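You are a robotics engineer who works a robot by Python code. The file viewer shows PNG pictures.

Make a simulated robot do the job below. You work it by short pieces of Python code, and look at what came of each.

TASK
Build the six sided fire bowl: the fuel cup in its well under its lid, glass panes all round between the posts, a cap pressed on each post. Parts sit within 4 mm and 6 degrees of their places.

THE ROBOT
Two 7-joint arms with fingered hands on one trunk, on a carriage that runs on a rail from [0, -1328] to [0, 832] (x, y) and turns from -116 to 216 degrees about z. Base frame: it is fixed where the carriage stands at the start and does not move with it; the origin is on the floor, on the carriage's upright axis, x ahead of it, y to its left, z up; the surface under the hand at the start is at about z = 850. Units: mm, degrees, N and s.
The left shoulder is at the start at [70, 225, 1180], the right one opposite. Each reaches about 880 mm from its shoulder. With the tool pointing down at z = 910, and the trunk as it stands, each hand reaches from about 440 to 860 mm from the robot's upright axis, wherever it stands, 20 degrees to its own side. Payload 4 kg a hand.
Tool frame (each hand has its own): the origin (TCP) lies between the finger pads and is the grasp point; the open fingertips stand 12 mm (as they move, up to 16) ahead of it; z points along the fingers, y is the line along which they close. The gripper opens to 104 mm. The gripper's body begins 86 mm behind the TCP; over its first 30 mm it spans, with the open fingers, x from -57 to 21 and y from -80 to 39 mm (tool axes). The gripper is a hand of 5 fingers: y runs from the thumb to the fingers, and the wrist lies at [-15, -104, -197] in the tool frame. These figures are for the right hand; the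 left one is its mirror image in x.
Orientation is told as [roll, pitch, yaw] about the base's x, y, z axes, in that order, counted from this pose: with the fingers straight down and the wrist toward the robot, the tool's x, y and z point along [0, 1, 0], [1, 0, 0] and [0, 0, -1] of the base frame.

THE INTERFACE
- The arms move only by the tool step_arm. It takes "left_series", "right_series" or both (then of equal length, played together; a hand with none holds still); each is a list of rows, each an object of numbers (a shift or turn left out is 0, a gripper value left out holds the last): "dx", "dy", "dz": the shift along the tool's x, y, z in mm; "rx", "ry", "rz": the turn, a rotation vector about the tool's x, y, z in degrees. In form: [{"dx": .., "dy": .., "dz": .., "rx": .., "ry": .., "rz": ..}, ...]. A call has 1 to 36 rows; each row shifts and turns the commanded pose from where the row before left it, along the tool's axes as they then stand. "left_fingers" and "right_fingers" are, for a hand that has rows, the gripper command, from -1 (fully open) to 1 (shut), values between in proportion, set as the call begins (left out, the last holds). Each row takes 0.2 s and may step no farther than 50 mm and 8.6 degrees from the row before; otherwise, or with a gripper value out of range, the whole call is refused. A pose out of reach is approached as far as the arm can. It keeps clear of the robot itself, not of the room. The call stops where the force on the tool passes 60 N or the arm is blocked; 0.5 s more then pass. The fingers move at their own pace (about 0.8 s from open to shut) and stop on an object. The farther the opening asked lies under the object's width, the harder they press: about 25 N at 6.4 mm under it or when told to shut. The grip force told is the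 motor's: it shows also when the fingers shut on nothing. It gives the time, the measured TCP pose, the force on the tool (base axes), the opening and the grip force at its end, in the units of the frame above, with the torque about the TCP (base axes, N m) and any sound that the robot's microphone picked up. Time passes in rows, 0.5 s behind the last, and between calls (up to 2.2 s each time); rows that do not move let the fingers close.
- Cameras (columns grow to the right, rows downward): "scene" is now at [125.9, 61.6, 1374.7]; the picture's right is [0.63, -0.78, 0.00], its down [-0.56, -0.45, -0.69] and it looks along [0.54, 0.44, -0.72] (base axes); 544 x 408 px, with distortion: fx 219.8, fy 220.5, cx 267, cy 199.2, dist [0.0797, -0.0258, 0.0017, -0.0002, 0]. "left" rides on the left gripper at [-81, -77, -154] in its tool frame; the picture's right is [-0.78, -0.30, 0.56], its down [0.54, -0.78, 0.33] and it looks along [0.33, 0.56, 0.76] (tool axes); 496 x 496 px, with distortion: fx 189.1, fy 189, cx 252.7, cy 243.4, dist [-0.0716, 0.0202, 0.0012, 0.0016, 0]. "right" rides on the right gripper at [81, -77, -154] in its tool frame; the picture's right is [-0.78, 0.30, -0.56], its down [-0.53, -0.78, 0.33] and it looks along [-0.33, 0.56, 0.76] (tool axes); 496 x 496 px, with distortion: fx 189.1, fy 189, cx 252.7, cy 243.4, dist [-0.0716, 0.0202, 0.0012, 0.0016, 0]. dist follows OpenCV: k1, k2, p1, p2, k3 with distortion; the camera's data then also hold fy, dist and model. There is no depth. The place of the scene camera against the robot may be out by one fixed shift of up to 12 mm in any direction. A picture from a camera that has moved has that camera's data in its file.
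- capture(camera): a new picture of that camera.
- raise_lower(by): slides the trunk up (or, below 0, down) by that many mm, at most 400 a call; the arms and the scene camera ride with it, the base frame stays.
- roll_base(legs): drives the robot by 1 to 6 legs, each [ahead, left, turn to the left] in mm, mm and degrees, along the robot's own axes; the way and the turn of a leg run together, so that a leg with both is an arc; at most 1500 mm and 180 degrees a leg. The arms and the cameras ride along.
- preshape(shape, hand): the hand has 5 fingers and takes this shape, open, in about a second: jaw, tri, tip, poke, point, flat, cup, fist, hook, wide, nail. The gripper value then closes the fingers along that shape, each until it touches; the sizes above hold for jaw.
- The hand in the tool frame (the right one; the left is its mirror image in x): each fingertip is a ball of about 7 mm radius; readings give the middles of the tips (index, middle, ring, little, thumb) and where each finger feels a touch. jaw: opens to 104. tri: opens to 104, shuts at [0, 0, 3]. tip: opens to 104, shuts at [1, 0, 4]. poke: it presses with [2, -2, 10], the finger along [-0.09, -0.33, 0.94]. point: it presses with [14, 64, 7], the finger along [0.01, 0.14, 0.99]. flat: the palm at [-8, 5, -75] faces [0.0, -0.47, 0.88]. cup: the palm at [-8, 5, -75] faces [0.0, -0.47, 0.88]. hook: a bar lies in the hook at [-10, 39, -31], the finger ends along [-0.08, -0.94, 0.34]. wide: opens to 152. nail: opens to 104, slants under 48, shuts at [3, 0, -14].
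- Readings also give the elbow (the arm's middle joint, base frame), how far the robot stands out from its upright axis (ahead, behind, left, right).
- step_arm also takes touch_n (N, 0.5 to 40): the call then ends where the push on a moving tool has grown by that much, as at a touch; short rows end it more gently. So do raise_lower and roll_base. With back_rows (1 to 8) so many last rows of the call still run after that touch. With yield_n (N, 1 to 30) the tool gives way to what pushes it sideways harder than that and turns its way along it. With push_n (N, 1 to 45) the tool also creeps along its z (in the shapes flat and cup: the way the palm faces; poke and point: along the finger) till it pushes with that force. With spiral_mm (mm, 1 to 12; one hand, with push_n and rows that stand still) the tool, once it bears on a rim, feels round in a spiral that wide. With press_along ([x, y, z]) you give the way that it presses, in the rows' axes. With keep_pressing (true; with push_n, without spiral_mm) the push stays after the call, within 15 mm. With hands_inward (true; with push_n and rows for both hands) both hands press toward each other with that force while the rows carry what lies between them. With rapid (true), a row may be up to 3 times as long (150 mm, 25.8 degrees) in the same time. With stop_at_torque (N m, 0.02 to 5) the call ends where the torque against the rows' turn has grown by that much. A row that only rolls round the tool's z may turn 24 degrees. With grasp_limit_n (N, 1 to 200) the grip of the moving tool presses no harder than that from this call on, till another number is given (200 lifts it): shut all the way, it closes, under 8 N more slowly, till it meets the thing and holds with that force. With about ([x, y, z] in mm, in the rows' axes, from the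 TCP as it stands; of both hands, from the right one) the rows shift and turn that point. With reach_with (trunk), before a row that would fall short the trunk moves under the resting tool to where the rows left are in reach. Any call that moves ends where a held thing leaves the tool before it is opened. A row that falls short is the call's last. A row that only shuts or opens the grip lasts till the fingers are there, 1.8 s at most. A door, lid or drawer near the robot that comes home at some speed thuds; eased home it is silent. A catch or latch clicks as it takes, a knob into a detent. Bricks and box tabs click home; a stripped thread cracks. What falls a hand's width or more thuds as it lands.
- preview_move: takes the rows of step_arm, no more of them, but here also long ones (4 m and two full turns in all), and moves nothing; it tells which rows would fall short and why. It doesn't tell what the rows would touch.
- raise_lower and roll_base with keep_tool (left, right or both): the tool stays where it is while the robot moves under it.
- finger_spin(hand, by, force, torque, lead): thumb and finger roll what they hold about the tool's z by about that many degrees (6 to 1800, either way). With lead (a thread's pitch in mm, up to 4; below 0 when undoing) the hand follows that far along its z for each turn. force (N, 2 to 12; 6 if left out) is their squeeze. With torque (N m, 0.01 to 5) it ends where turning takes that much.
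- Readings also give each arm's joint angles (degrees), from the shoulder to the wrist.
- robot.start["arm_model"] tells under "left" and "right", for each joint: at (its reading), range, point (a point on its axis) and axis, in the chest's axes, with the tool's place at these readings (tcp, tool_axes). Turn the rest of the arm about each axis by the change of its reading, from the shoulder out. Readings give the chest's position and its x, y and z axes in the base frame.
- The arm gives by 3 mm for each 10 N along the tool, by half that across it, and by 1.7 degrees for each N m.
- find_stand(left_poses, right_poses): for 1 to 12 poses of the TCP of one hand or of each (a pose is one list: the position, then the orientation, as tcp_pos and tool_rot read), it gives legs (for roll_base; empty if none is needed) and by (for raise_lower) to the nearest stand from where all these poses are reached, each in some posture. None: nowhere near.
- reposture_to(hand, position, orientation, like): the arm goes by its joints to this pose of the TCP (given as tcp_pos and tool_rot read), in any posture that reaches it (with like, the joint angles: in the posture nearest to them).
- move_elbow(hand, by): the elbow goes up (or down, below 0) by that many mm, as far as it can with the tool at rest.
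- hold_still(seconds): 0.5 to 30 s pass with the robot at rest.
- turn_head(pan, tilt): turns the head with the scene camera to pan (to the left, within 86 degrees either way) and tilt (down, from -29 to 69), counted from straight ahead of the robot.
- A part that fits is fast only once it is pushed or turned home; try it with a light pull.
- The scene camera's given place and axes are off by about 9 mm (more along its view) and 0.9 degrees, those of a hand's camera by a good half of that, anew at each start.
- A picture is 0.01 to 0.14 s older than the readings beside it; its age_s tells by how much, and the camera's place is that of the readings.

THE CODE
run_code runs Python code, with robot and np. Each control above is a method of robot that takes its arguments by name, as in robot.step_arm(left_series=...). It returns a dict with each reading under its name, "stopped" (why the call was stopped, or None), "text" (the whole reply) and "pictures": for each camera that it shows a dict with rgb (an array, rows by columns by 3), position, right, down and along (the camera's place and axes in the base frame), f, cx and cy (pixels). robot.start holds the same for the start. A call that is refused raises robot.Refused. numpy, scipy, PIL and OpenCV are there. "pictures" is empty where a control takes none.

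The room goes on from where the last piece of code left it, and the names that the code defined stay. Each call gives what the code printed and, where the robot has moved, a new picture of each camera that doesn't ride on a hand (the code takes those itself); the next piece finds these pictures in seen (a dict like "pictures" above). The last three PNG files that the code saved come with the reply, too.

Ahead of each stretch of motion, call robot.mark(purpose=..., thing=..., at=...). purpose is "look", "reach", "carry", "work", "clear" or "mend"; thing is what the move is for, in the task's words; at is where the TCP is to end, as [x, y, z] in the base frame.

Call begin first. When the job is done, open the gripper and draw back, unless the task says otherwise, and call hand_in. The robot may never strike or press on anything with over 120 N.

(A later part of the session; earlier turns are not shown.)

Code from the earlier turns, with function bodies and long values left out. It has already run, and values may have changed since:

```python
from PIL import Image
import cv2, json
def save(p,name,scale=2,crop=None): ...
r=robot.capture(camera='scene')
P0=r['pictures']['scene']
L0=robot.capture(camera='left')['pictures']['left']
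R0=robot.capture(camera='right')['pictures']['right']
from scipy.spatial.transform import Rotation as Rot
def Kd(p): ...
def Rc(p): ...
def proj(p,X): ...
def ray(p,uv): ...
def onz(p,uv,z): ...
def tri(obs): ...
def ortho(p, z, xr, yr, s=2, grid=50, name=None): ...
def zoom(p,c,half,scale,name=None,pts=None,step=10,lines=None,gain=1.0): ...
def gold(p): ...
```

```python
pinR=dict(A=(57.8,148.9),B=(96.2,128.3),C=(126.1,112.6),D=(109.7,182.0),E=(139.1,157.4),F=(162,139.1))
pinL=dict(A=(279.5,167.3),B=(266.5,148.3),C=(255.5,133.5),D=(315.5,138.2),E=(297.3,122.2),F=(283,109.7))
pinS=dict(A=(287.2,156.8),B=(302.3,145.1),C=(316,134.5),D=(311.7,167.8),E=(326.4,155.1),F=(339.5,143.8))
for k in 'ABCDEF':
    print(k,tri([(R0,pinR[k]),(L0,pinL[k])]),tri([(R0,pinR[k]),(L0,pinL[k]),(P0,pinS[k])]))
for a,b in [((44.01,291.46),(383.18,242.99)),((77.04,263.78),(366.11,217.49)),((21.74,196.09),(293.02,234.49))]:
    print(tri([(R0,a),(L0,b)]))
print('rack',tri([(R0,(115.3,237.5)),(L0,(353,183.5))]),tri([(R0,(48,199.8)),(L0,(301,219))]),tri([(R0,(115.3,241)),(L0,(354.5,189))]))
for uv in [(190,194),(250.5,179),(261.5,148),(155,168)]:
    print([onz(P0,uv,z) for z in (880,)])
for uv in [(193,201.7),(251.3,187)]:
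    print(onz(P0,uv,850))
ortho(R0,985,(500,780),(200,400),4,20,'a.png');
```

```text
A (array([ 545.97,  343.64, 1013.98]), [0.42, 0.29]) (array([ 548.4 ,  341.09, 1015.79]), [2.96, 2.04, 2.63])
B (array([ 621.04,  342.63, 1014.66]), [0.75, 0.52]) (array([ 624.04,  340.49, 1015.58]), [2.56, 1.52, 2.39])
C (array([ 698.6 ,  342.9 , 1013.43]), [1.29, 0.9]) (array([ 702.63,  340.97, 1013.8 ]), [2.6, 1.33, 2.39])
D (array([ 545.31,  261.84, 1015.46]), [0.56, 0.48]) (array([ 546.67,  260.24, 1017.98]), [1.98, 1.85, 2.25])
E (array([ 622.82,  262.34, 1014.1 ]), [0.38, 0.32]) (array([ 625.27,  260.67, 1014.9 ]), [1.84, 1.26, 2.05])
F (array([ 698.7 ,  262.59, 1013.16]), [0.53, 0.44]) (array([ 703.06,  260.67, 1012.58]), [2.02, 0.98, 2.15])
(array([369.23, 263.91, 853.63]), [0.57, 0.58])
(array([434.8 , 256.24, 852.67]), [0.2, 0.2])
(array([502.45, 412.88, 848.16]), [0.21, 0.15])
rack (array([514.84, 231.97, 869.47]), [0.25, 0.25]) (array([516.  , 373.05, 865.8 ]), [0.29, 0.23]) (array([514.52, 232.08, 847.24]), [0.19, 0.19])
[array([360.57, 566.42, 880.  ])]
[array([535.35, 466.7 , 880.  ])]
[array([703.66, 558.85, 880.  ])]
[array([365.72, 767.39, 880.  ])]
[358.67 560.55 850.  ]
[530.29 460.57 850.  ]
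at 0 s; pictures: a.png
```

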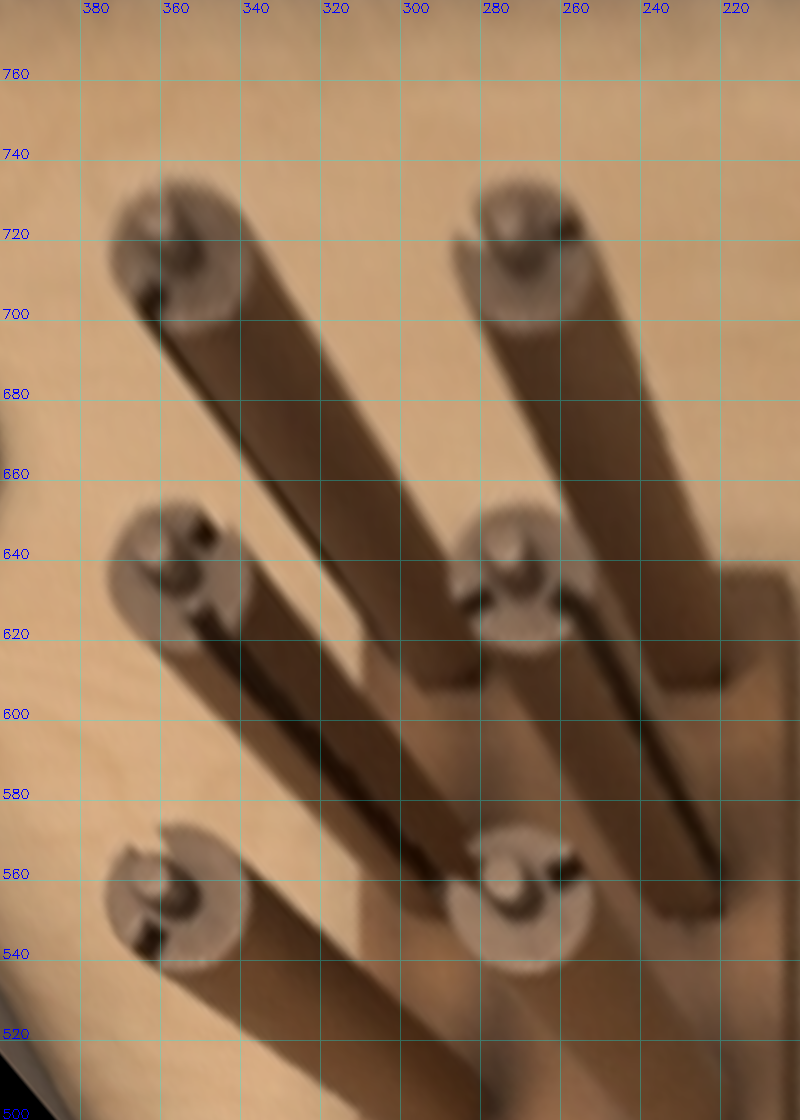

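```python
B0=np.array([[0,1,0],[1,0,0],[0,0,-1.]]).T
def RR(rpy): return Rot.from_euler('xyz',rpy,degrees=True).as_matrix()@B0
def rpy(R): return Rot.from_matrix(R@B0.T).as_euler('xyz',degrees=True)
def Yaw(a): return RR([0,0,a])
ST=dict(robot.start)
def upd(r):
    for k,v in r.items():
        if k not in('pictures','text'): ST[k]=v
    return r
def pose(h): return np.array(ST[h+'_tcp_pos'],float),RR(ST[h+'_tool_rot'])
print('cup',onz(P0,(247.5,124.3),850),'lid',onz(P0,(277,144.5),853))
print('pane',onz(P0,(137.5,150),850),onz(P0,(192,126),850),onz(P0,(124.5,142.5),850))
for z in (980,1000,1020): print(z,onz(P0,(108,110),z))
C=np.array([530,668.])
socks=[list(C+163*np.array([np.cos(np.radians(a)),np.sin(np.radians(a))])) for a in range(30,360,60)]
print(np.array(socks))
rp=[[546,343,985,0,0,0],[699,262,985,0,0,0],[340,397,860,0,0,0],[330,327,860,0,0,0]]+[s+[1090,0,0,30] for s in socks]
lp=[[838,785,890,0,0,0],[530,668,900,0,0,0],[400,1010,990,0,0,0],[690,1010,990,0,0,0],[672,668,1170,0,0,0],[388,668,1170,0,0,0],[600,790,1170,0,0,60],[460,790,1170,0,0,-60],[600,545,1170,0,0,-60],[460,545,1170,0,0,60]]
print(robot.find_stand(left_poses=lp,right_poses=rp))
print(robot.find_stand(left_poses=lp[1:],right_poses=rp))
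print(robot.find_stand(left_poses=lp[:2]))
print(robot.find_stand(right_poses=rp))
```

```text
cup [852.12 773.33 850.  ] lid [797.78 551.25 853.  ]
pane [402.19 968.69 850.  ] [669.71 964.04 850.  ] [ 397.58 1060.72  850.  ]
980 [ 406.29 1077.6   980.  ]
1000 [ 392.08 1026.11 1000.  ]
1020 [ 377.88  974.63 1020.  ]
[[671.16 749.5 ]
 [530.   831.  ]
 [388.84 749.5 ]
 [388.84 586.5 ]
 [530.   505.  ]
 [671.16 586.5 ]]
{'stopped': None, 'text': 'legs: None\nby: None', 'legs': None, 'by': None, 'pictures': {}}
{'stopped': None, 'text': 'legs: None\nby: None', 'legs': None, 'by': None, 'pictures': {}}
{'stopped': None, 'text': 'legs: [[-0.1, 525.2, 0.0], [0.0, 0.0, -30.0]]\nby: 0.0', 'legs': [[-0.1, 525.2, 0.0], [0.0, 0.0, -30.0]], 'by': 0.0, 'pictures': {}}
{'stopped': None, 'text': 'legs: [[-0.1, 525.2, 0.0], [0.0, 0.0, 15.0]]\nby: 100.0', 'legs': [[-0.1, 525.2, 0.0], [0.0, 0.0, 15.0]], 'by': 100.0, 'pictures': {}}
at 0 s; pictures: scene
```

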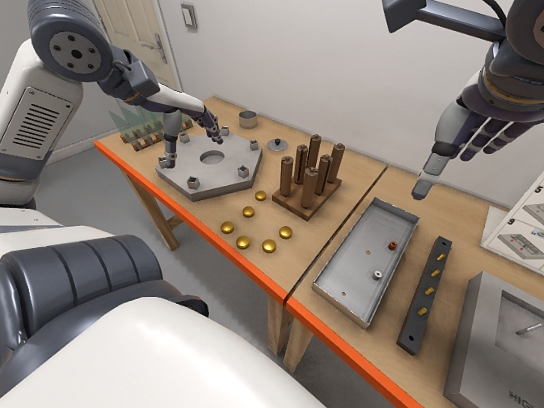

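```python
AM=robot.start['arm_model']
def rodr(a,t):
    a=np.asarray(a,float);a=a/np.linalg.norm(a);K=np.array([[0,-a[2],a[1]],[a[2],0,-a[0]],[-a[1],a[0],0]])
    return np.eye(3)+np.sin(t)*K+(1-np.cos(t))*K@K
def fk(h,q,full=False):
    m=AM[h];R=np.eye(3);t=np.zeros(3);ax=[];pt=[]
    for i in range(7):
        a=np.array(m['axis'][i]);p=np.array(m['point'][i])
        ax.append(R@a);pt.append(R@p+t)
        Ri=rodr(a,np.radians(q[i]-m['at'][i]));ti=p-Ri@p
        t=R@ti+t;R=R@Ri
    P=R@np.array(m['tcp'])+t;Rt=R@np.array(m['tool_axes']).T
    return (P,Rt,np.array(ax),np.array(pt)) if full else (P,Rt)
def ik(h,P,R,q0,it=60):
    rg=np.array(AM[h]['range']);mid=rg.mean(1);hw=(rg[:,1]-rg[:,0])/2
    q=np.array(q0,float)
    for n in range(it):
        p,r,ax,pt=fk(h,q,True)
        e=np.r_[(P-p)/300,Rot.from_matrix(R@r.T).as_rotvec()]
        J=np.vstack([np.cross(ax,p-pt).T/300,ax.T])
        ne=np.linalg.norm(e)
        if ne>0.3:e=e*0.3/ne
        Jp=J.T@np.linalg.inv(J@J.T+1e-3*np.eye(6))
        u=(q-mid)/hw;g=-0.25*u**7/np.radians(hw)*(n<it-10)
        dq=Jp@e+(np.eye(7)-np.linalg.pinv(J)@J)@g
        q=np.clip(q+np.degrees(dq),rg[:,0],rg[:,1])
    p,r=fk(h,q)
    err=np.linalg.norm(P-p)+5*np.degrees(np.linalg.norm(Rot.from_matrix(R@r.T).as_rotvec()))
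    return q,err,np.minimum(q-rg[:,0],rg[:,1]-q).min()
def tochest(P,R,stand):
    y,hd,up=stand;Rz=rodr([0,0,1],np.radians(hd))
    return Rz.T@(np.array(P,float)-[0,y,1180+up]),Rz.T@R
QN={h:ik(h,np.array([480,(200 if h=='left' else -200),-200.]),Yaw(0),AM[h]['at'],150)[0] for h in('left','right')}
print(QN)
def chk(h,ps,stand,v=False):
    out=[]
    for p in ps:
        q,e,m=ik(h,*tochest(p[:3],RR(p[3:]),stand),QN[h],40)
        out.append(round(m) if e<2 else -round(e))
        if v:print(p,q,round(e,1),round(m))
    return out
import time;t=time.time()
for st in [(525,-30,0),(525,-15,0),(600,-15,0),(600,0,0),(600,0,-50),(600,0,100),(525,0,100),(600,0,200),(700,0,200),(700,0,100),(700,-15,200)]:
    print(st,chk('left',lp,st),chk('right',rp,st))
print(time.time()-t)
```

```text
{'left': array([-47.07, 132.01,  39.23, 131.94,  57.96, -54.32,  92.66]), 'right': array([  94.5 ,   60.55,  -95.65,  131.94, -125.37,   76.62, -103.5 ])}
(525, -30, 0) [5, 4, 18, 36, 34, -46, 18, 4, 31, 2] [32, 6, 16, 12, -541, -459, -173, 14, 17, -321]
(525, -15, 0) [-155, 14, 20, 37, 14, 1, 14, 23, 12, -80] [39, 26, 6, 1, -368, -288, 0, 27, 35, 6]
(600, -15, 0) [-169, 4, 8, 34, 6, 5, 8, 23, 3, -204] [39, 15, 3, 2, -190, -95, 12, 21, 27, 6]
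(600, 0, 0) [-403, -130, 11, 8, -164, 1, -83, 25, -212, -373] [26, 25, -90, -90, 17, 13, 26, 10, 31, 20]
(600, 0, -50) [-365, -76, 12, 12, -188, 1, -105, 23, -233, -376] [27, 22, -152, -155, 15, 13, 27, 15, 32, 17]
(600, 0, 100) [-501, -268, 14, -23, -146, -12, -62, 24, -199, -384] [29, 29, -134, -146, 19, 14, 25, 7, 28, 24]
(525, 0, 100) [-475, -161, 25, -73, -28, -5, 2, 29, -74, -258] [27, 41, -50, -146, 2, -9, 13, 16, 32, 28]
(600, 0, 200) [-619, -430, 23, -184, -188, -53, -100, 18, -239, -420] [16, 33, -207, -229, 17, 13, 24, 10, 30, 28]
(700, 0, 200) [-675, -556, 2, -196, -346, -256, -257, 8, -395, -573] [23, 4, -207, -213, 31, 30, 17, 3, 29, 19]
(700, 0, 100) [-566, -417, 4, -19, -313, -198, -225, 12, -363, -545] [34, 7, -126, -120, 28, 31, 14, -5, 24, 15]
(700, -15, 200) [-516, -412, 8, -47, -91, -109, -15, 10, -162, -404] [31, -125, -91, -25, 9, 11, 26, 14, 24, 3]
2.4391744136810303
at 0 s; pictures: none, as the robot has not moved
```

```python
def ik0(h,P,R,q0,it=50):
    q=np.array(q0,float)
    for n in range(it):
        p,r,ax,pt=fk(h,q,True)
        e=np.r_[(P-p)/300,Rot.from_matrix(R@r.T).as_rotvec()]
        ne=np.linalg.norm(e)
        if ne<2e-4:break
        J=np.vstack([np.cross(ax,p-pt).T/300,ax.T])
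        if ne>0.2:e=e*0.2/ne
        q=q+np.degrees(J.T@np.linalg.solve(J@J.T+1e-3*np.eye(6),e))
    return q,ne*300
def marg(h,q):
    rg=np.array(AM[h]['range']);return np.minimum(q-rg[:,0],rg[:,1]-q)
def sweep(h,P,R,q0,n=70,st=10):
    q,e=ik0(h,P,R,q0,100)
    if e>1:return []
    out=[];prev=None
    for i in range(n):
        p,r,ax,pt=fk(h,q,True);J=np.vstack([np.cross(ax,p-pt).T/300,ax.T])
        v=np.linalg.svd(J)[2][-1]
        if prev is not None and v@prev<0:v=-v
        prev=v;q,e=ik0(h,P,R,q+st*v,5)
        qq=(q+180)%360-180
        out.append((marg(h,qq).min(),qq,pt[3]))
    return out
for h,s in(('left',1),('right',-1)):
    print(h)
    o=sweep(h,np.array([520,s*150,-250.]),Yaw(0),AM[h]['at'],70,12)
    for m,q,el in o[::2]:
        if m>-15:print(round(m),q.round(),el.round())
```

```text
left
3 [-63. 142.  48. 122.  52. -56.  99.] [321. 440.  83.]
-4 [-54. 151.  35. 122.  52. -46. 109.] [324. 404. 140.]
-13 [-79. 134.  67. 122.  50. -68.  89.] [314. 462.  13.]
0 [-66. 140.  52. 122.  52. -59.  97.] [320. 446.  69.]
-1 [-56. 148.  38. 122.  52. -49. 106.] [323. 415. 126.]
-12 [-48. 159.  27. 122.  50. -38. 119.] [323. 366. 179.]
right
22 [  96.   47. -107.  122. -131.   71.  -94.] [ 312. -465.   -6.]
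22 [ 109.   43. -123.  122. -129.   62.  -86.] [ 318. -453.   48.]
10 [ 121.   35. -137.  122. -128.   53.  -77.] [ 322. -428.  105.]
-3 [ 129.   25. -150.  122. -129.   42.  -66.] [ 324. -386.  161.]
-12 [ 135.   14. -159.  122. -134.   32.  -52.] [ 321. -329.  206.]
-3 [ 22. -26.   5. 122. 156. 102. 162.] [ 200.  -43. -257.]
-4 [ 22. -13.  -4. 122. 166. 107. 176.] [ 207. -112. -291.]
-13 [  24.    0.  -12.  122.  177.  109. -169.] [ 218. -186. -304.]
-7 [  27.   13.  -20.  122. -171.  108. -155.] [ 231. -258. -298.]
3 [  33.   24.  -30.  122. -161.  105. -141.] [ 247. -326. -273.]
12 [  41.   34.  -42.  122. -152.  100. -129.] [ 263. -383. -232.]
20 [  52.   42.  -56.  122. -144.   93. -119.] [ 278. -425. -181.]
22 [  65.   47.  -71.  122. -139.   86. -110.] [ 291. -451. -126.]
22 [  79.   48.  -87.  122. -135.   80. -103.] [ 302. -464.  -72.]
22 [  93.   48. -103.  122. -132.   72.  -96.] [ 310. -466.  -19.]
22 [ 106.   44. -119.  122. -129.   64.  -88.] [ 317. -457.   35.]
13 [ 118.   37. -134.  122. -128.   55.  -80.] [ 322. -436.   91.]
0 [ 128.   28. -147.  122. -128.   45.  -69.] [ 324. -398.  148.]
at 0 s; pictures: none, as the robot has not moved
```

```python
QN={'right':np.array([72,47,-79,122,-137,83,-106.]),'left':np.array([72,47,79,122,137,83,106.])}
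print(fk('left',QN['left']),fk('right',QN['right']))
def best(h,P,R,q0=None):
    q,e=ik0(h,P,R,QN[h] if q0 is None else q0,100)
    if e>1:return -99,q,None
    bm=(marg(h,q).min(),q,None)
    for sg in(1,-1):
        qq=q.copy();prev=None
        for i in range(14):
            p,r,ax,pt=fk(h,qq,True);J=np.vstack([np.cross(ax,p-pt).T/300,ax.T])
            v=np.linalg.svd(J)[2][-1]
            if prev is None:v=v*sg*np.sign(v[2])
            elif v@prev<0:v=-v
            prev=v;qq,e=ik0(h,P,R,qq+10*v,4)
            m=marg(h,qq).min()
            if m>bm[0]:bm=(m,qq,pt[3])
    return bm
def chk(h,ps,stand):
    return [round(best(h,*tochest(p[:3],RR(p[3:]),stand))[0]) for p in ps]
t=time.time()
for st in [(525,-30,0),(525,-15,0),(600,-15,0),(700,-15,0),(600,0,0),(600,0,100),(525,0,100),(600,0,200),(700,0,200),(700,0,100),(700,-15,200)]:
    print(st,chk('left',lp,st),chk('right',rp,st))
print(time.time()-t)
```

```text
(array([-43.77, 725.33, -65.48]), array([[-0.95,  0.03, -0.32],
       [-0.08,  0.95,  0.31],
       [ 0.31,  0.32, -0.89]])) (array([ 520.34, -142.26, -248.48]), array([[-0.01,  1.  ,  0.  ],
       [ 1.  ,  0.01,  0.01],
       [ 0.01,  0.  , -1.  ]]))
(525, -30, 0) [35, 4, 23, 46, 9, -6, 2, -66, 2, -13] [33, 6, 16, 12, -99, -99, -13, 14, 17, -99]
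(525, -15, 0) [25, 2, 20, 37, 3, -66, -9, 6, -10, -22] [39, 28, 6, 1, -99, -27, 0, 28, 36, 7]
(600, -15, 0) [18, -1, 8, 28, 1, -70, -18, -5, -11, -74] [39, 16, 3, 2, -99, -6, 13, 21, 28, 6]
(700, -15, 0) [11, -9, -6, 17, -5, -78, -31, -19, -8, -83] [36, -4, 5, 9, 7, 12, 28, 15, 14, 0]
(600, 0, 0) [-99, -5, 11, 16, -5, -83, -28, -13, -127, -85] [26, 27, -7, -6, 17, 13, 26, 10, 31, 20]
(600, 0, 100) [-99, -5, 14, 16, -6, -94, -32, -16, -13, -89] [29, 31, -15, -7, 19, 14, 25, 7, 28, 27]
(525, 0, 100) [-99, 1, 25, 26, 1, -92, -22, -2, -10, -44] [28, 42, -3, -15, 2, 0, 13, 16, 32, 30]
(600, 0, 200) [-99, -16, 14, 18, -4, -5, -36, -10, -13, -65] [16, 33, -19, -14, 18, 14, 24, 10, 30, 31]
(700, 0, 200) [-99, -29, 2, 9, -14, -113, -51, -16, -16, -82] [24, 4, -9, -6, 33, 30, 17, 3, 29, 22]
(700, 0, 100) [-99, -15, 2, 6, -15, -99, -45, -101, -144, -98] [34, 8, -3, -13, 30, 31, 14, 0, 27, 16]
(700, -15, 200) [-99, -17, 7, 18, -7, -11, -43, -12, -9, -76] [31, -21, -3, 7, 9, 12, 27, 14, 29, 3]
4.189826011657715
at 0 s; pictures: none, as the robot has not moved
```

```python
QN['left']=QN['right'].copy()
print(fk('left',QN['left']))
for st in [(525,-30,0),(525,-15,0),(600,-15,0),(700,-15,0),(600,0,0),(600,0,100),(525,0,100),(600,0,200),(700,0,200),(700,0,100),(700,-15,200),(700,-15,100),(650,-10,100)]:
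    print(st,chk('left',lp,st),chk('right',rp,st))
for yaw in range(-120,121,20):
    print(yaw,chk('right',[[530,668,1050,0,0,yaw],[400,668,1050,0,0,yaw],[670,668,1050,0,0,yaw],[546,300,990,0,0,yaw],[350,330,860,0,0,yaw]],(620,0,100)))
```

```text
(array([ 520.34,  142.45, -248.4 ]), array([[ 0.01,  1.  ,  0.  ],
       [ 1.  , -0.01, -0.01],
       [-0.01,  0.  , -1.  ]]))
(525, -30, 0) [26, 4, -16, -6, 26, -5, -6, -12, 0, 10] [33, 6, 16, 12, -99, -99, -13, 14, 17, -99]
(525, -15, 0) [18, 14, -2, -1, 37, 1, 10, -20, -4, 18] [39, 28, 6, 1, -99, -27, 0, 28, 36, 7]
(600, -15, 0) [30, 17, 8, 15, 37, 5, 13, -1, 2, 18] [39, 16, 3, 2, -99, -6, 13, 21, 28, 6]
(700, -15, 0) [38, 27, -6, 33, 37, 16, 16, 11, 5, 12] [36, -4, 5, 9, 7, 12, 28, 15, 14, 0]
(600, 0, 0) [-99, 30, 11, 14, 42, 14, 21, -6, -7, 14] [26, 27, -7, -6, 17, 13, 26, 10, 31, 20]
(600, 0, 100) [-99, 21, 14, 18, 45, 5, 23, -12, -5, 15] [29, 31, -15, -7, 19, 14, 25, 7, 28, 27]
(525, 0, 100) [-99, 17, 25, -3, 47, 0, 23, -23, -10, 23] [28, 42, -3, -15, 2, 0, 13, 16, 32, 30]
(600, 0, 200) [-99, 11, 10, 19, 44, 3, 24, -16, -4, 15] [16, 33, -19, -14, 18, 14, 24, 10, 30, 31]
(700, 0, 200) [-99, 17, 8, 41, 32, 15, 25, 8, -1, 1] [24, 4, -9, -6, 33, 30, 17, 3, 29, 22]
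(700, 0, 100) [-99, 26, 4, 38, 32, 18, 23, 4, -3, 1] [34, 8, -3, -13, 30, 31, 14, 0, 27, 16]
(700, -15, 200) [-99, 14, -4, 36, 43, 5, 19, 10, 14, 15] [31, -21, -3, 7, 9, 12, 27, 14, 29, 3]
(700, -15, 100) [30, 22, -2, 40, 40, 7, 17, 7, 9, 14] [41, -6, 2, 13, 10, 12, 25, 11, 21, 3]
(650, -10, 100) [17, 21, 5, 31, 40, 4, 21, -2, 4, 16] [36, 13, -7, 5, 11, 10, 24, 10, 32, 13]
-120 [4, 7, -99, 18, 21]
-100 [7, 11, -99, 19, 18]
-80 [11, 12, -99, 22, 17]
-60 [15, 14, 6, 28, 13]
-40 [21, 17, 16, 31, 2]
-20 [27, 22, 24, 29, -11]
0 [35, 20, 30, 31, -2]
20 [38, 16, 34, 21, 13]
40 [40, 16, 14, -22, 18]
60 [14, 19, -22, -50, -41]
80 [-23, 9, -53, -72, -72]
100 [-50, -28, -85, -90, -89]
120 [-71, -50, -99, -108, -103]
at 0 s; pictures: none, as the robot has not moved
```

```python
QA=np.array([72,47,-79,122,-137,83,-106.]);QB=np.array([72,47,-79,122,43,-83,74.])
print(fk('right',QB))
def chk(h,ps,stand,q0):
    return [round(best(h,*tochest(p[:3],RR(p[3:]),stand),q0)[0]) for p in ps]
for st in [(600,-15,0),(700,-15,0),(600,0,100),(700,0,200),(700,0,100),(700,-15,200),(700,-15,100),(650,-10,100),(780,0,150),(780,-15,150)]:
    print(st,chk('left',lp,st,QB),chk('right',rp,st,QB))
for yaw in range(-120,121,20):
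    print(yaw,chk('right',[[530,668,1050,0,0,yaw],[400,668,1050,0,0,yaw],[670,668,1050,0,0,yaw],[546,300,990,0,0,yaw],[350,330,860,0,0,yaw]],(620,0,100),QB))
for yaw in (-40,-20,0,20,40):
    print(yaw,[chk('left',[[838,780,890,0,0,yaw],[530,668,900,0,0,yaw],[790,551,880,0,0,yaw]],(600,-15,0),q) for q in(QA,QB)])
```

```text
(array([ 520.44, -142.33, -248.46]), array([[-0.01,  1.  ,  0.  ],
       [ 1.  ,  0.01,  0.01],
       [ 0.01,  0.  , -1.  ]]))
(600, -15, 0) [48, 17, 8, 58, 37, 5, 13, 23, 49, 18] [39, 47, 3, 2, -99, -6, 13, 21, 44, 19]
(700, -15, 0) [44, 27, -6, 49, 37, 16, 16, 21, 46, 12] [44, 43, 5, 9, 9, 12, 28, 15, 43, 32]
(600, 0, 100) [-99, 37, 14, 66, 45, 5, 23, 24, 42, 15] [29, 63, 7, 7, 19, 14, 25, 7, 28, 45]
(700, 0, 200) [-99, 36, 13, 67, 32, 15, 25, 22, 27, 1] [42, 52, 26, 30, 35, 31, 17, 3, 29, 57]
(700, 0, 100) [-99, 37, 4, 61, 32, 18, 23, 24, 26, 1] [34, 62, 9, 14, 36, 31, 14, 0, 27, 57]
(700, -15, 200) [-99, 41, 8, 59, 43, 5, 19, 10, 50, 13] [54, 21, 32, 35, 9, 12, 27, 14, 42, 32]
(700, -15, 100) [30, 34, -2, 52, 40, 7, 17, 12, 49, 14] [46, 39, 16, 20, 10, 12, 25, 11, 40, 33]
(650, -10, 100) [17, 33, 5, 59, 40, 4, 21, 16, 49, 16] [39, 56, 12, 14, 11, 10, 24, 10, 35, 35]
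(780, 0, 150) [-99, 24, 5, 60, 19, 22, 21, 25, 12, -17] [45, 43, 24, 31, 47, 39, 6, 0, 31, 61]
(780, -15, 150) [-99, 37, -3, 51, 39, 18, 19, 13, 36, 4] [57, -99, 29, 36, 22, 25, 17, 11, 43, 41]
-120 [0, -34, -99, 9, -9]
-100 [7, -17, -99, 19, -1]
-80 [11, -1, -99, 22, 9]
-60 [15, 9, 6, 28, 13]
-40 [21, 17, 16, 31, 10]
-20 [27, 22, 24, 29, 9]
0 [35, 20, 30, 31, 10]
20 [38, 16, 34, 36, 13]
40 [40, 16, 36, 43, 18]
60 [44, 19, 35, 52, 24]
80 [47, 25, 30, 47, 30]
100 [43, 32, 17, 37, 35]
120 [38, 40, -99, 29, 40]
-40 [[-48, 20, -9], [25, 20, 43]]
-20 [[-8, 17, 31], [42, 17, 43]]
0 [[31, 17, 39], [48, 17, 40]]
20 [[46, 20, 33], [47, 20, 33]]
40 [[38, 22, 16], [38, 22, 16]]
at 0 s; pictures: none, as the robot has not moved
```

```python
PICS=[]
def snap(*cams,tag=''):
    out=[]
    for c in cams:
        p=dict(robot.capture(camera=c)['pictures'][c]);p['cam']=c;p['tag']=tag;p['st']={k:v for k,v in ST.items()};p['id']=len(PICS)
        PICS.append(p);out.append(p)
    return out if len(out)>1 else out[0]
for p,c in((P0,'scene'),(L0,'left'),(R0,'right')):
    p['cam']=c;p['st']=dict(ST);p['tag']='start';p['id']=len(PICS);PICS.append(p)
robot.mark(purpose='reach',thing='fuel cup',at=[838,775,890])
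r=upd(robot.roll_base(legs=[[0,600,0],[0,0,-15]]));print(r['text'])
S1,L1,R1=snap('scene','left','right',tag='stand1')
save(S1,'s.png',2.8);save(L1,'l.png',2.5);save(R1,'r.png',2.5)
```

```text
t: 4.4
left_tcp_pos: [413.7, 932.3, 1118.6]
left_tool_rot: [0.0, 0.0, -14.4]
left_force: [0.6, -0.7, 0.0]
left_ft_torque: [0.0, 0.01, 0.04]
left_width: 103.7
left_grasp_force: 0.2
left_shape: jaw
left_fingertips: [[-6.4, 58.8, 2.4], [10.8, 59.4, 3.8], [28.4, 60.4, 1.0], [42.7, 57.1, -18.6], [0.3, -59.3, 1.0]]
left_joint angles: [-37.5, 68.8, 82.9, 134.8, 91.3, -99.2, 23.9]
left_elbow: [146.8, 1130.2, 1096.3]
right_tcp_pos: [446.0, 532.9, 1182.4]
right_tool_rot: [-0.1, 0.0, -14.5]
right_force: [0.6, 0.3, -0.8]
right_ft_torque: [-0.01, -0.03, 0.02]
right_width: 103.7
right_grasp_force: 0.1
right_shape: jaw
right_fingertips: [[6.1, 58.1, 2.9], [-10.2, 59.2, 3.9], [-28.2, 58.1, -0.6], [-43.1, 56.8, -19.5], [-0.2, -58.7, 2.4]]
right_joint angles: [115.1, 13.5, -78.7, 107.1, -98.7, 101.4, -88.5]
right_elbow: [290.1, 233.1, 1325.7]
trunk travel left (down, up): [-675.0, 265.0]
robot x, y, heading: [-1.0, 603.9, -14.4]
stands out: [659.0, 235.0, 615.0, 2112.0]
chest position: [0.9, 600.8, 1181.3]
chest axes: [[0.9683, -0.2499, 0.0003], [0.2499, 0.9683, -0.0004], [-0.0002, 0.0005, 1.0]]
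head pan, tilt: [39.1, 46.0]
at 4 s; pictures: scene, s.png, l.png, r.png
```

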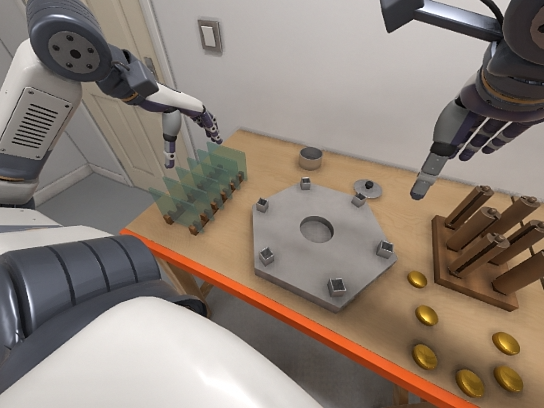

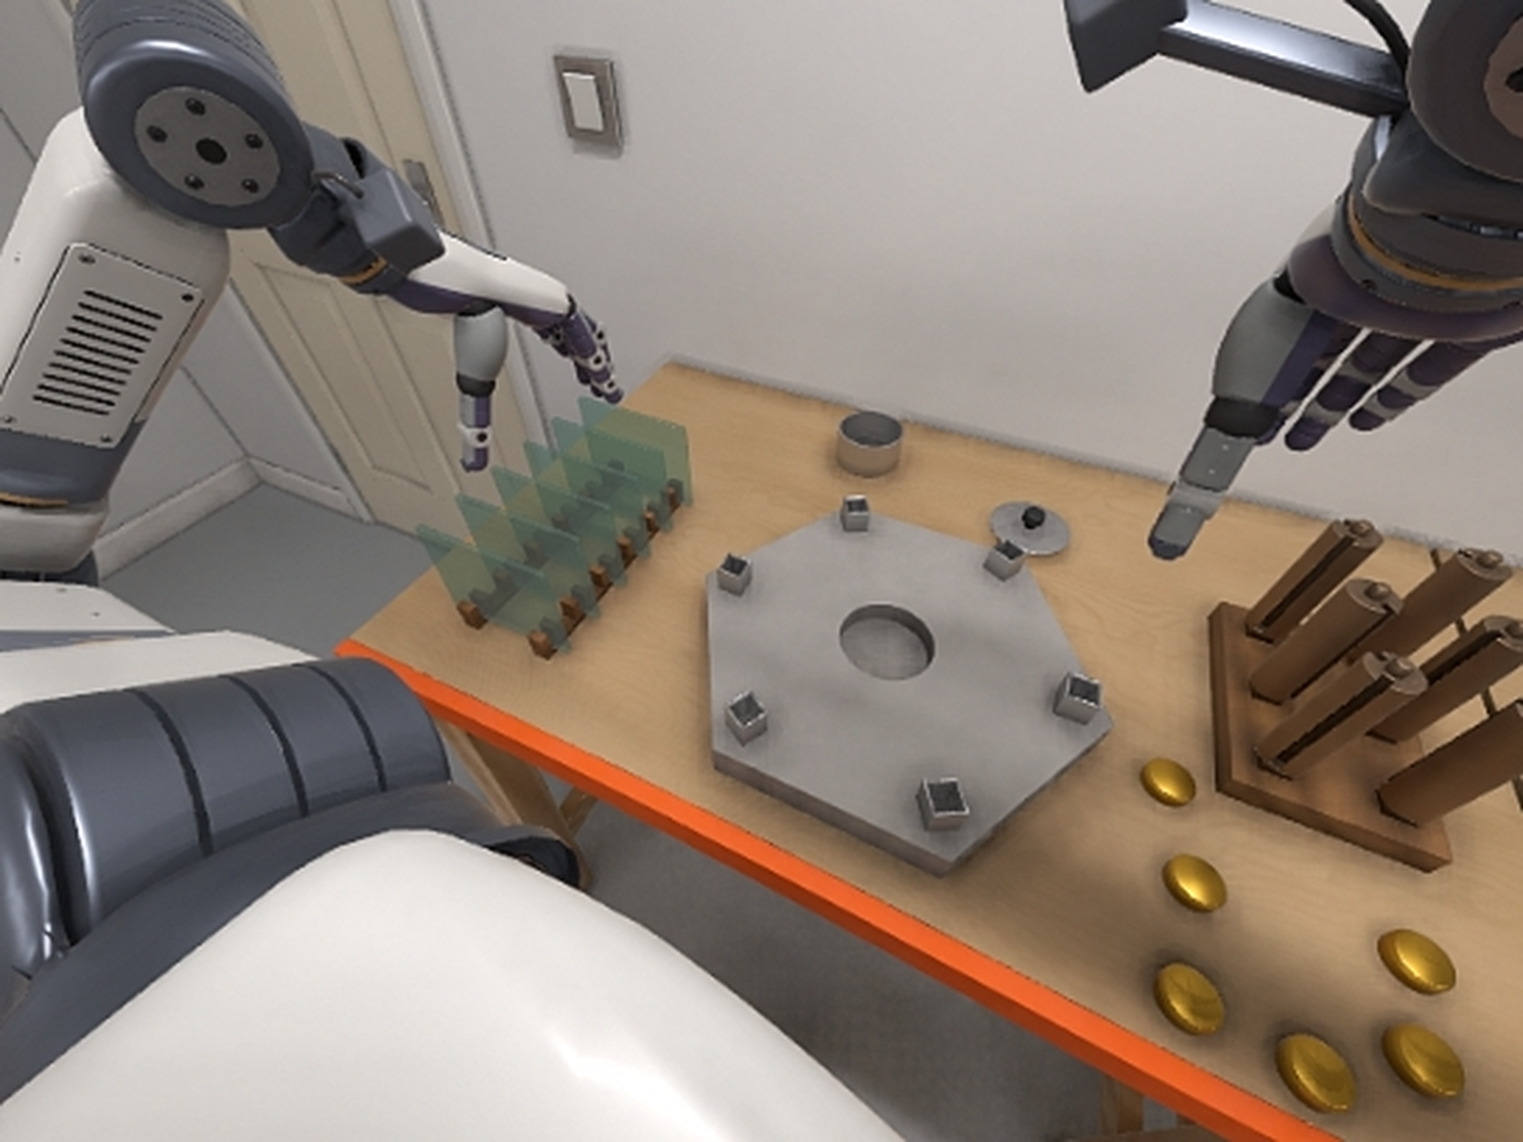

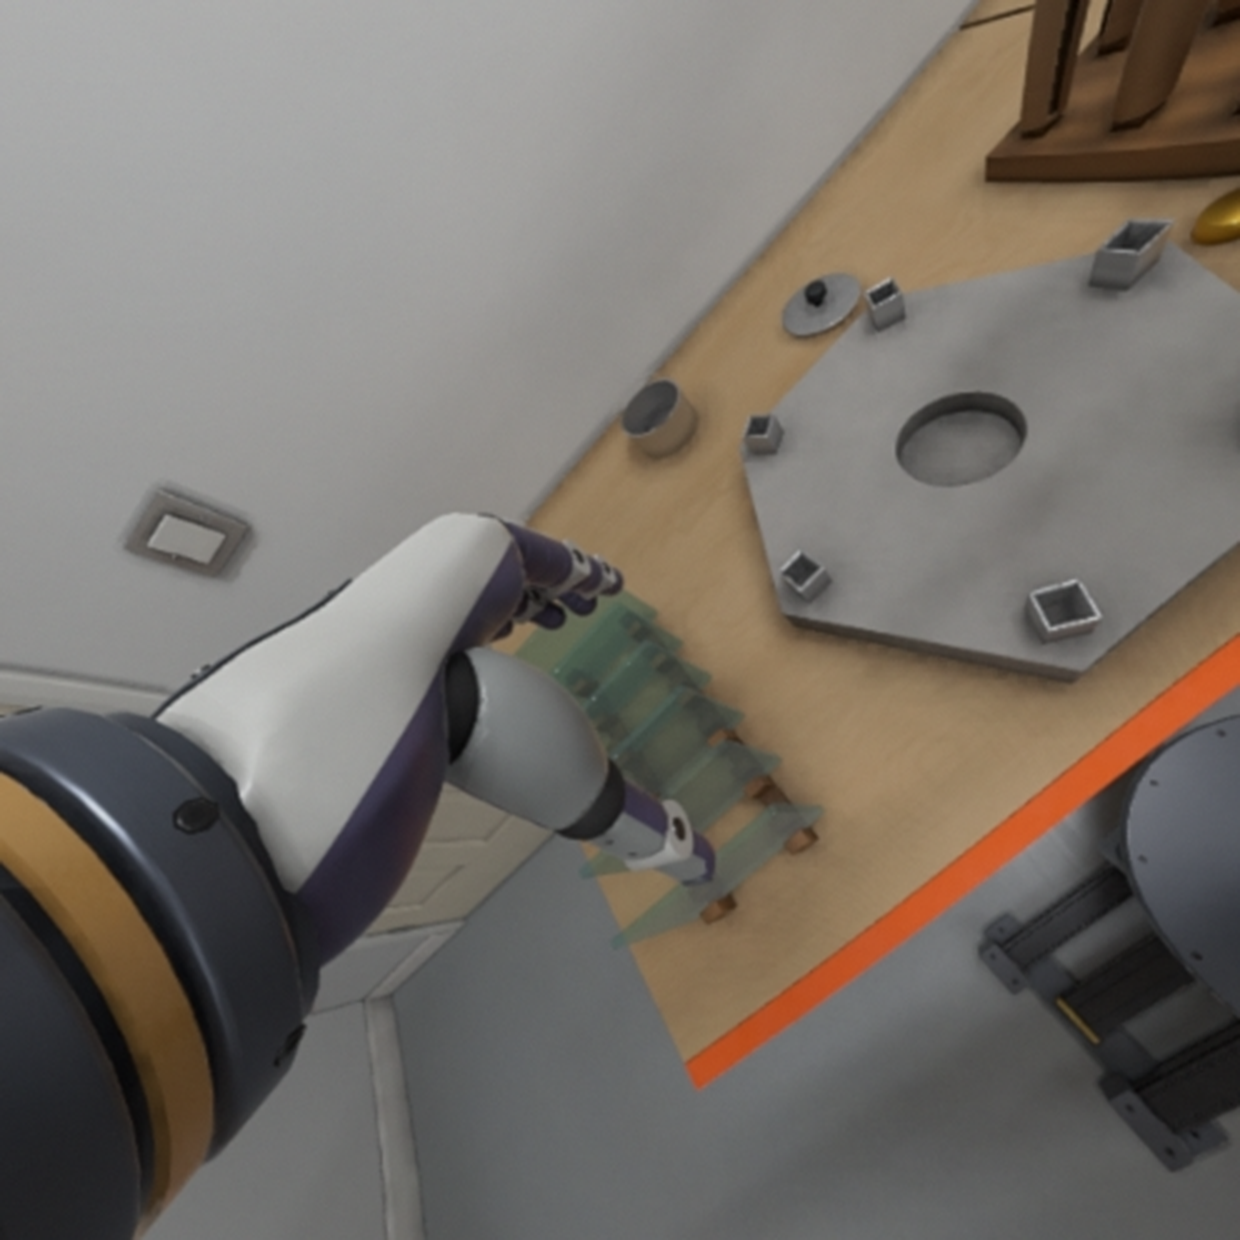

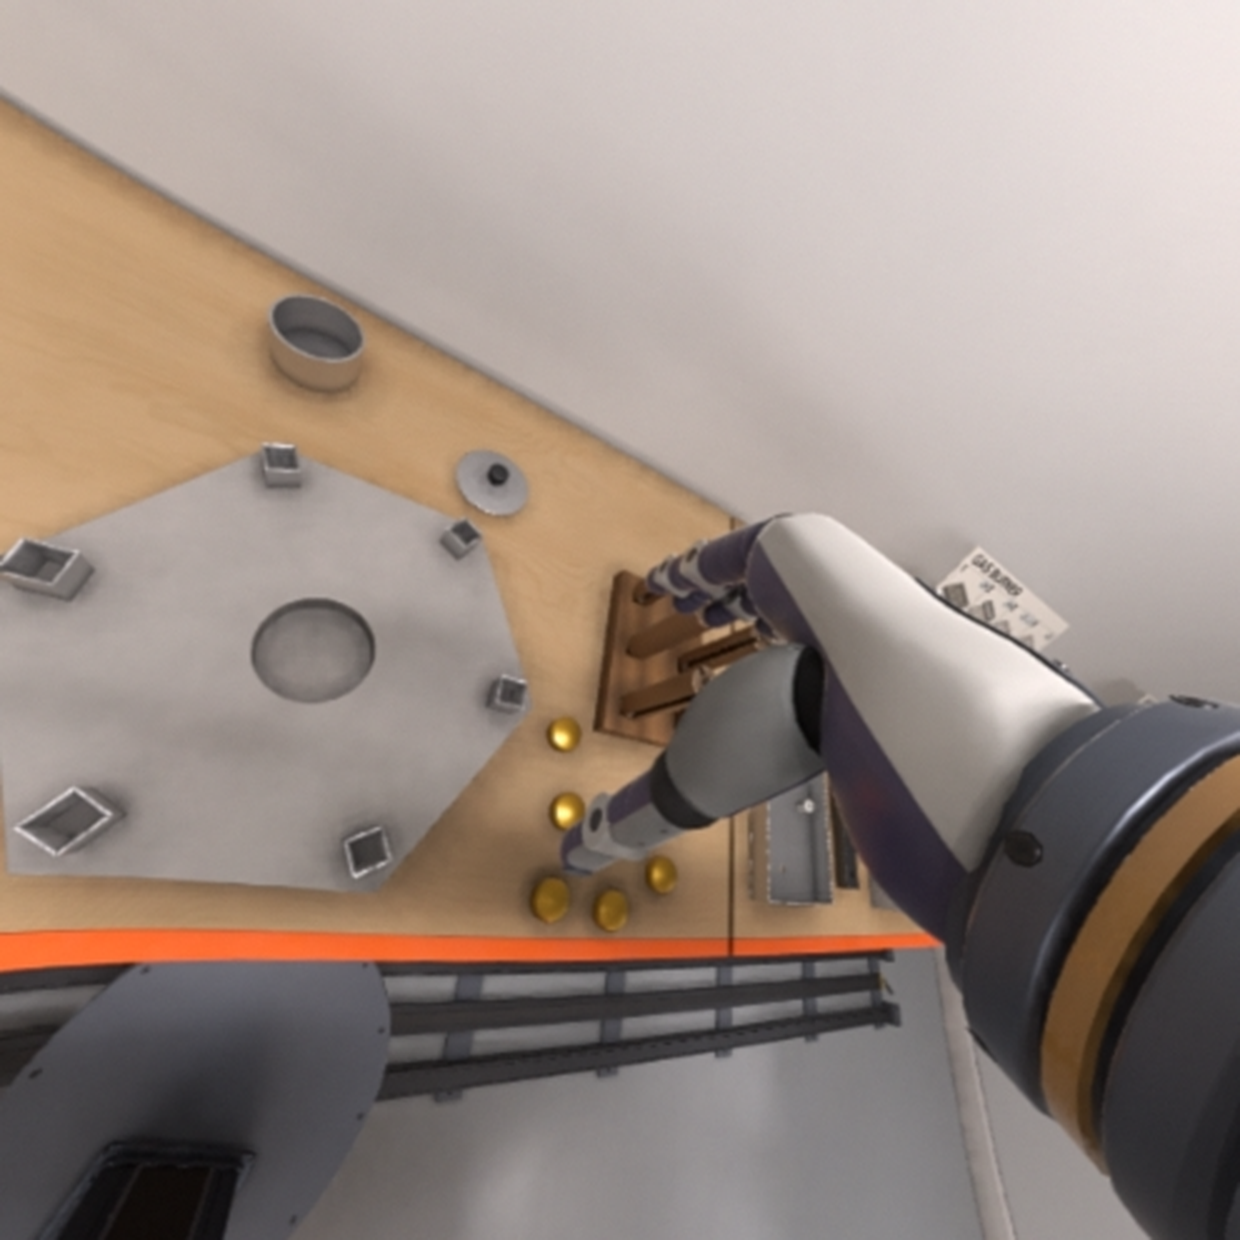

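```python
zoom(R1,(112,240),(112,130),5.5,'a.png',step=20)
zoom(L1,(370,170),(126,110),5.5,'b.png',step=20)
zoom(S1,(325,228),(85,92),7.5,'c.png',step=20);
```

```text
at 4 s; pictures: a.png, b.png, c.png
```

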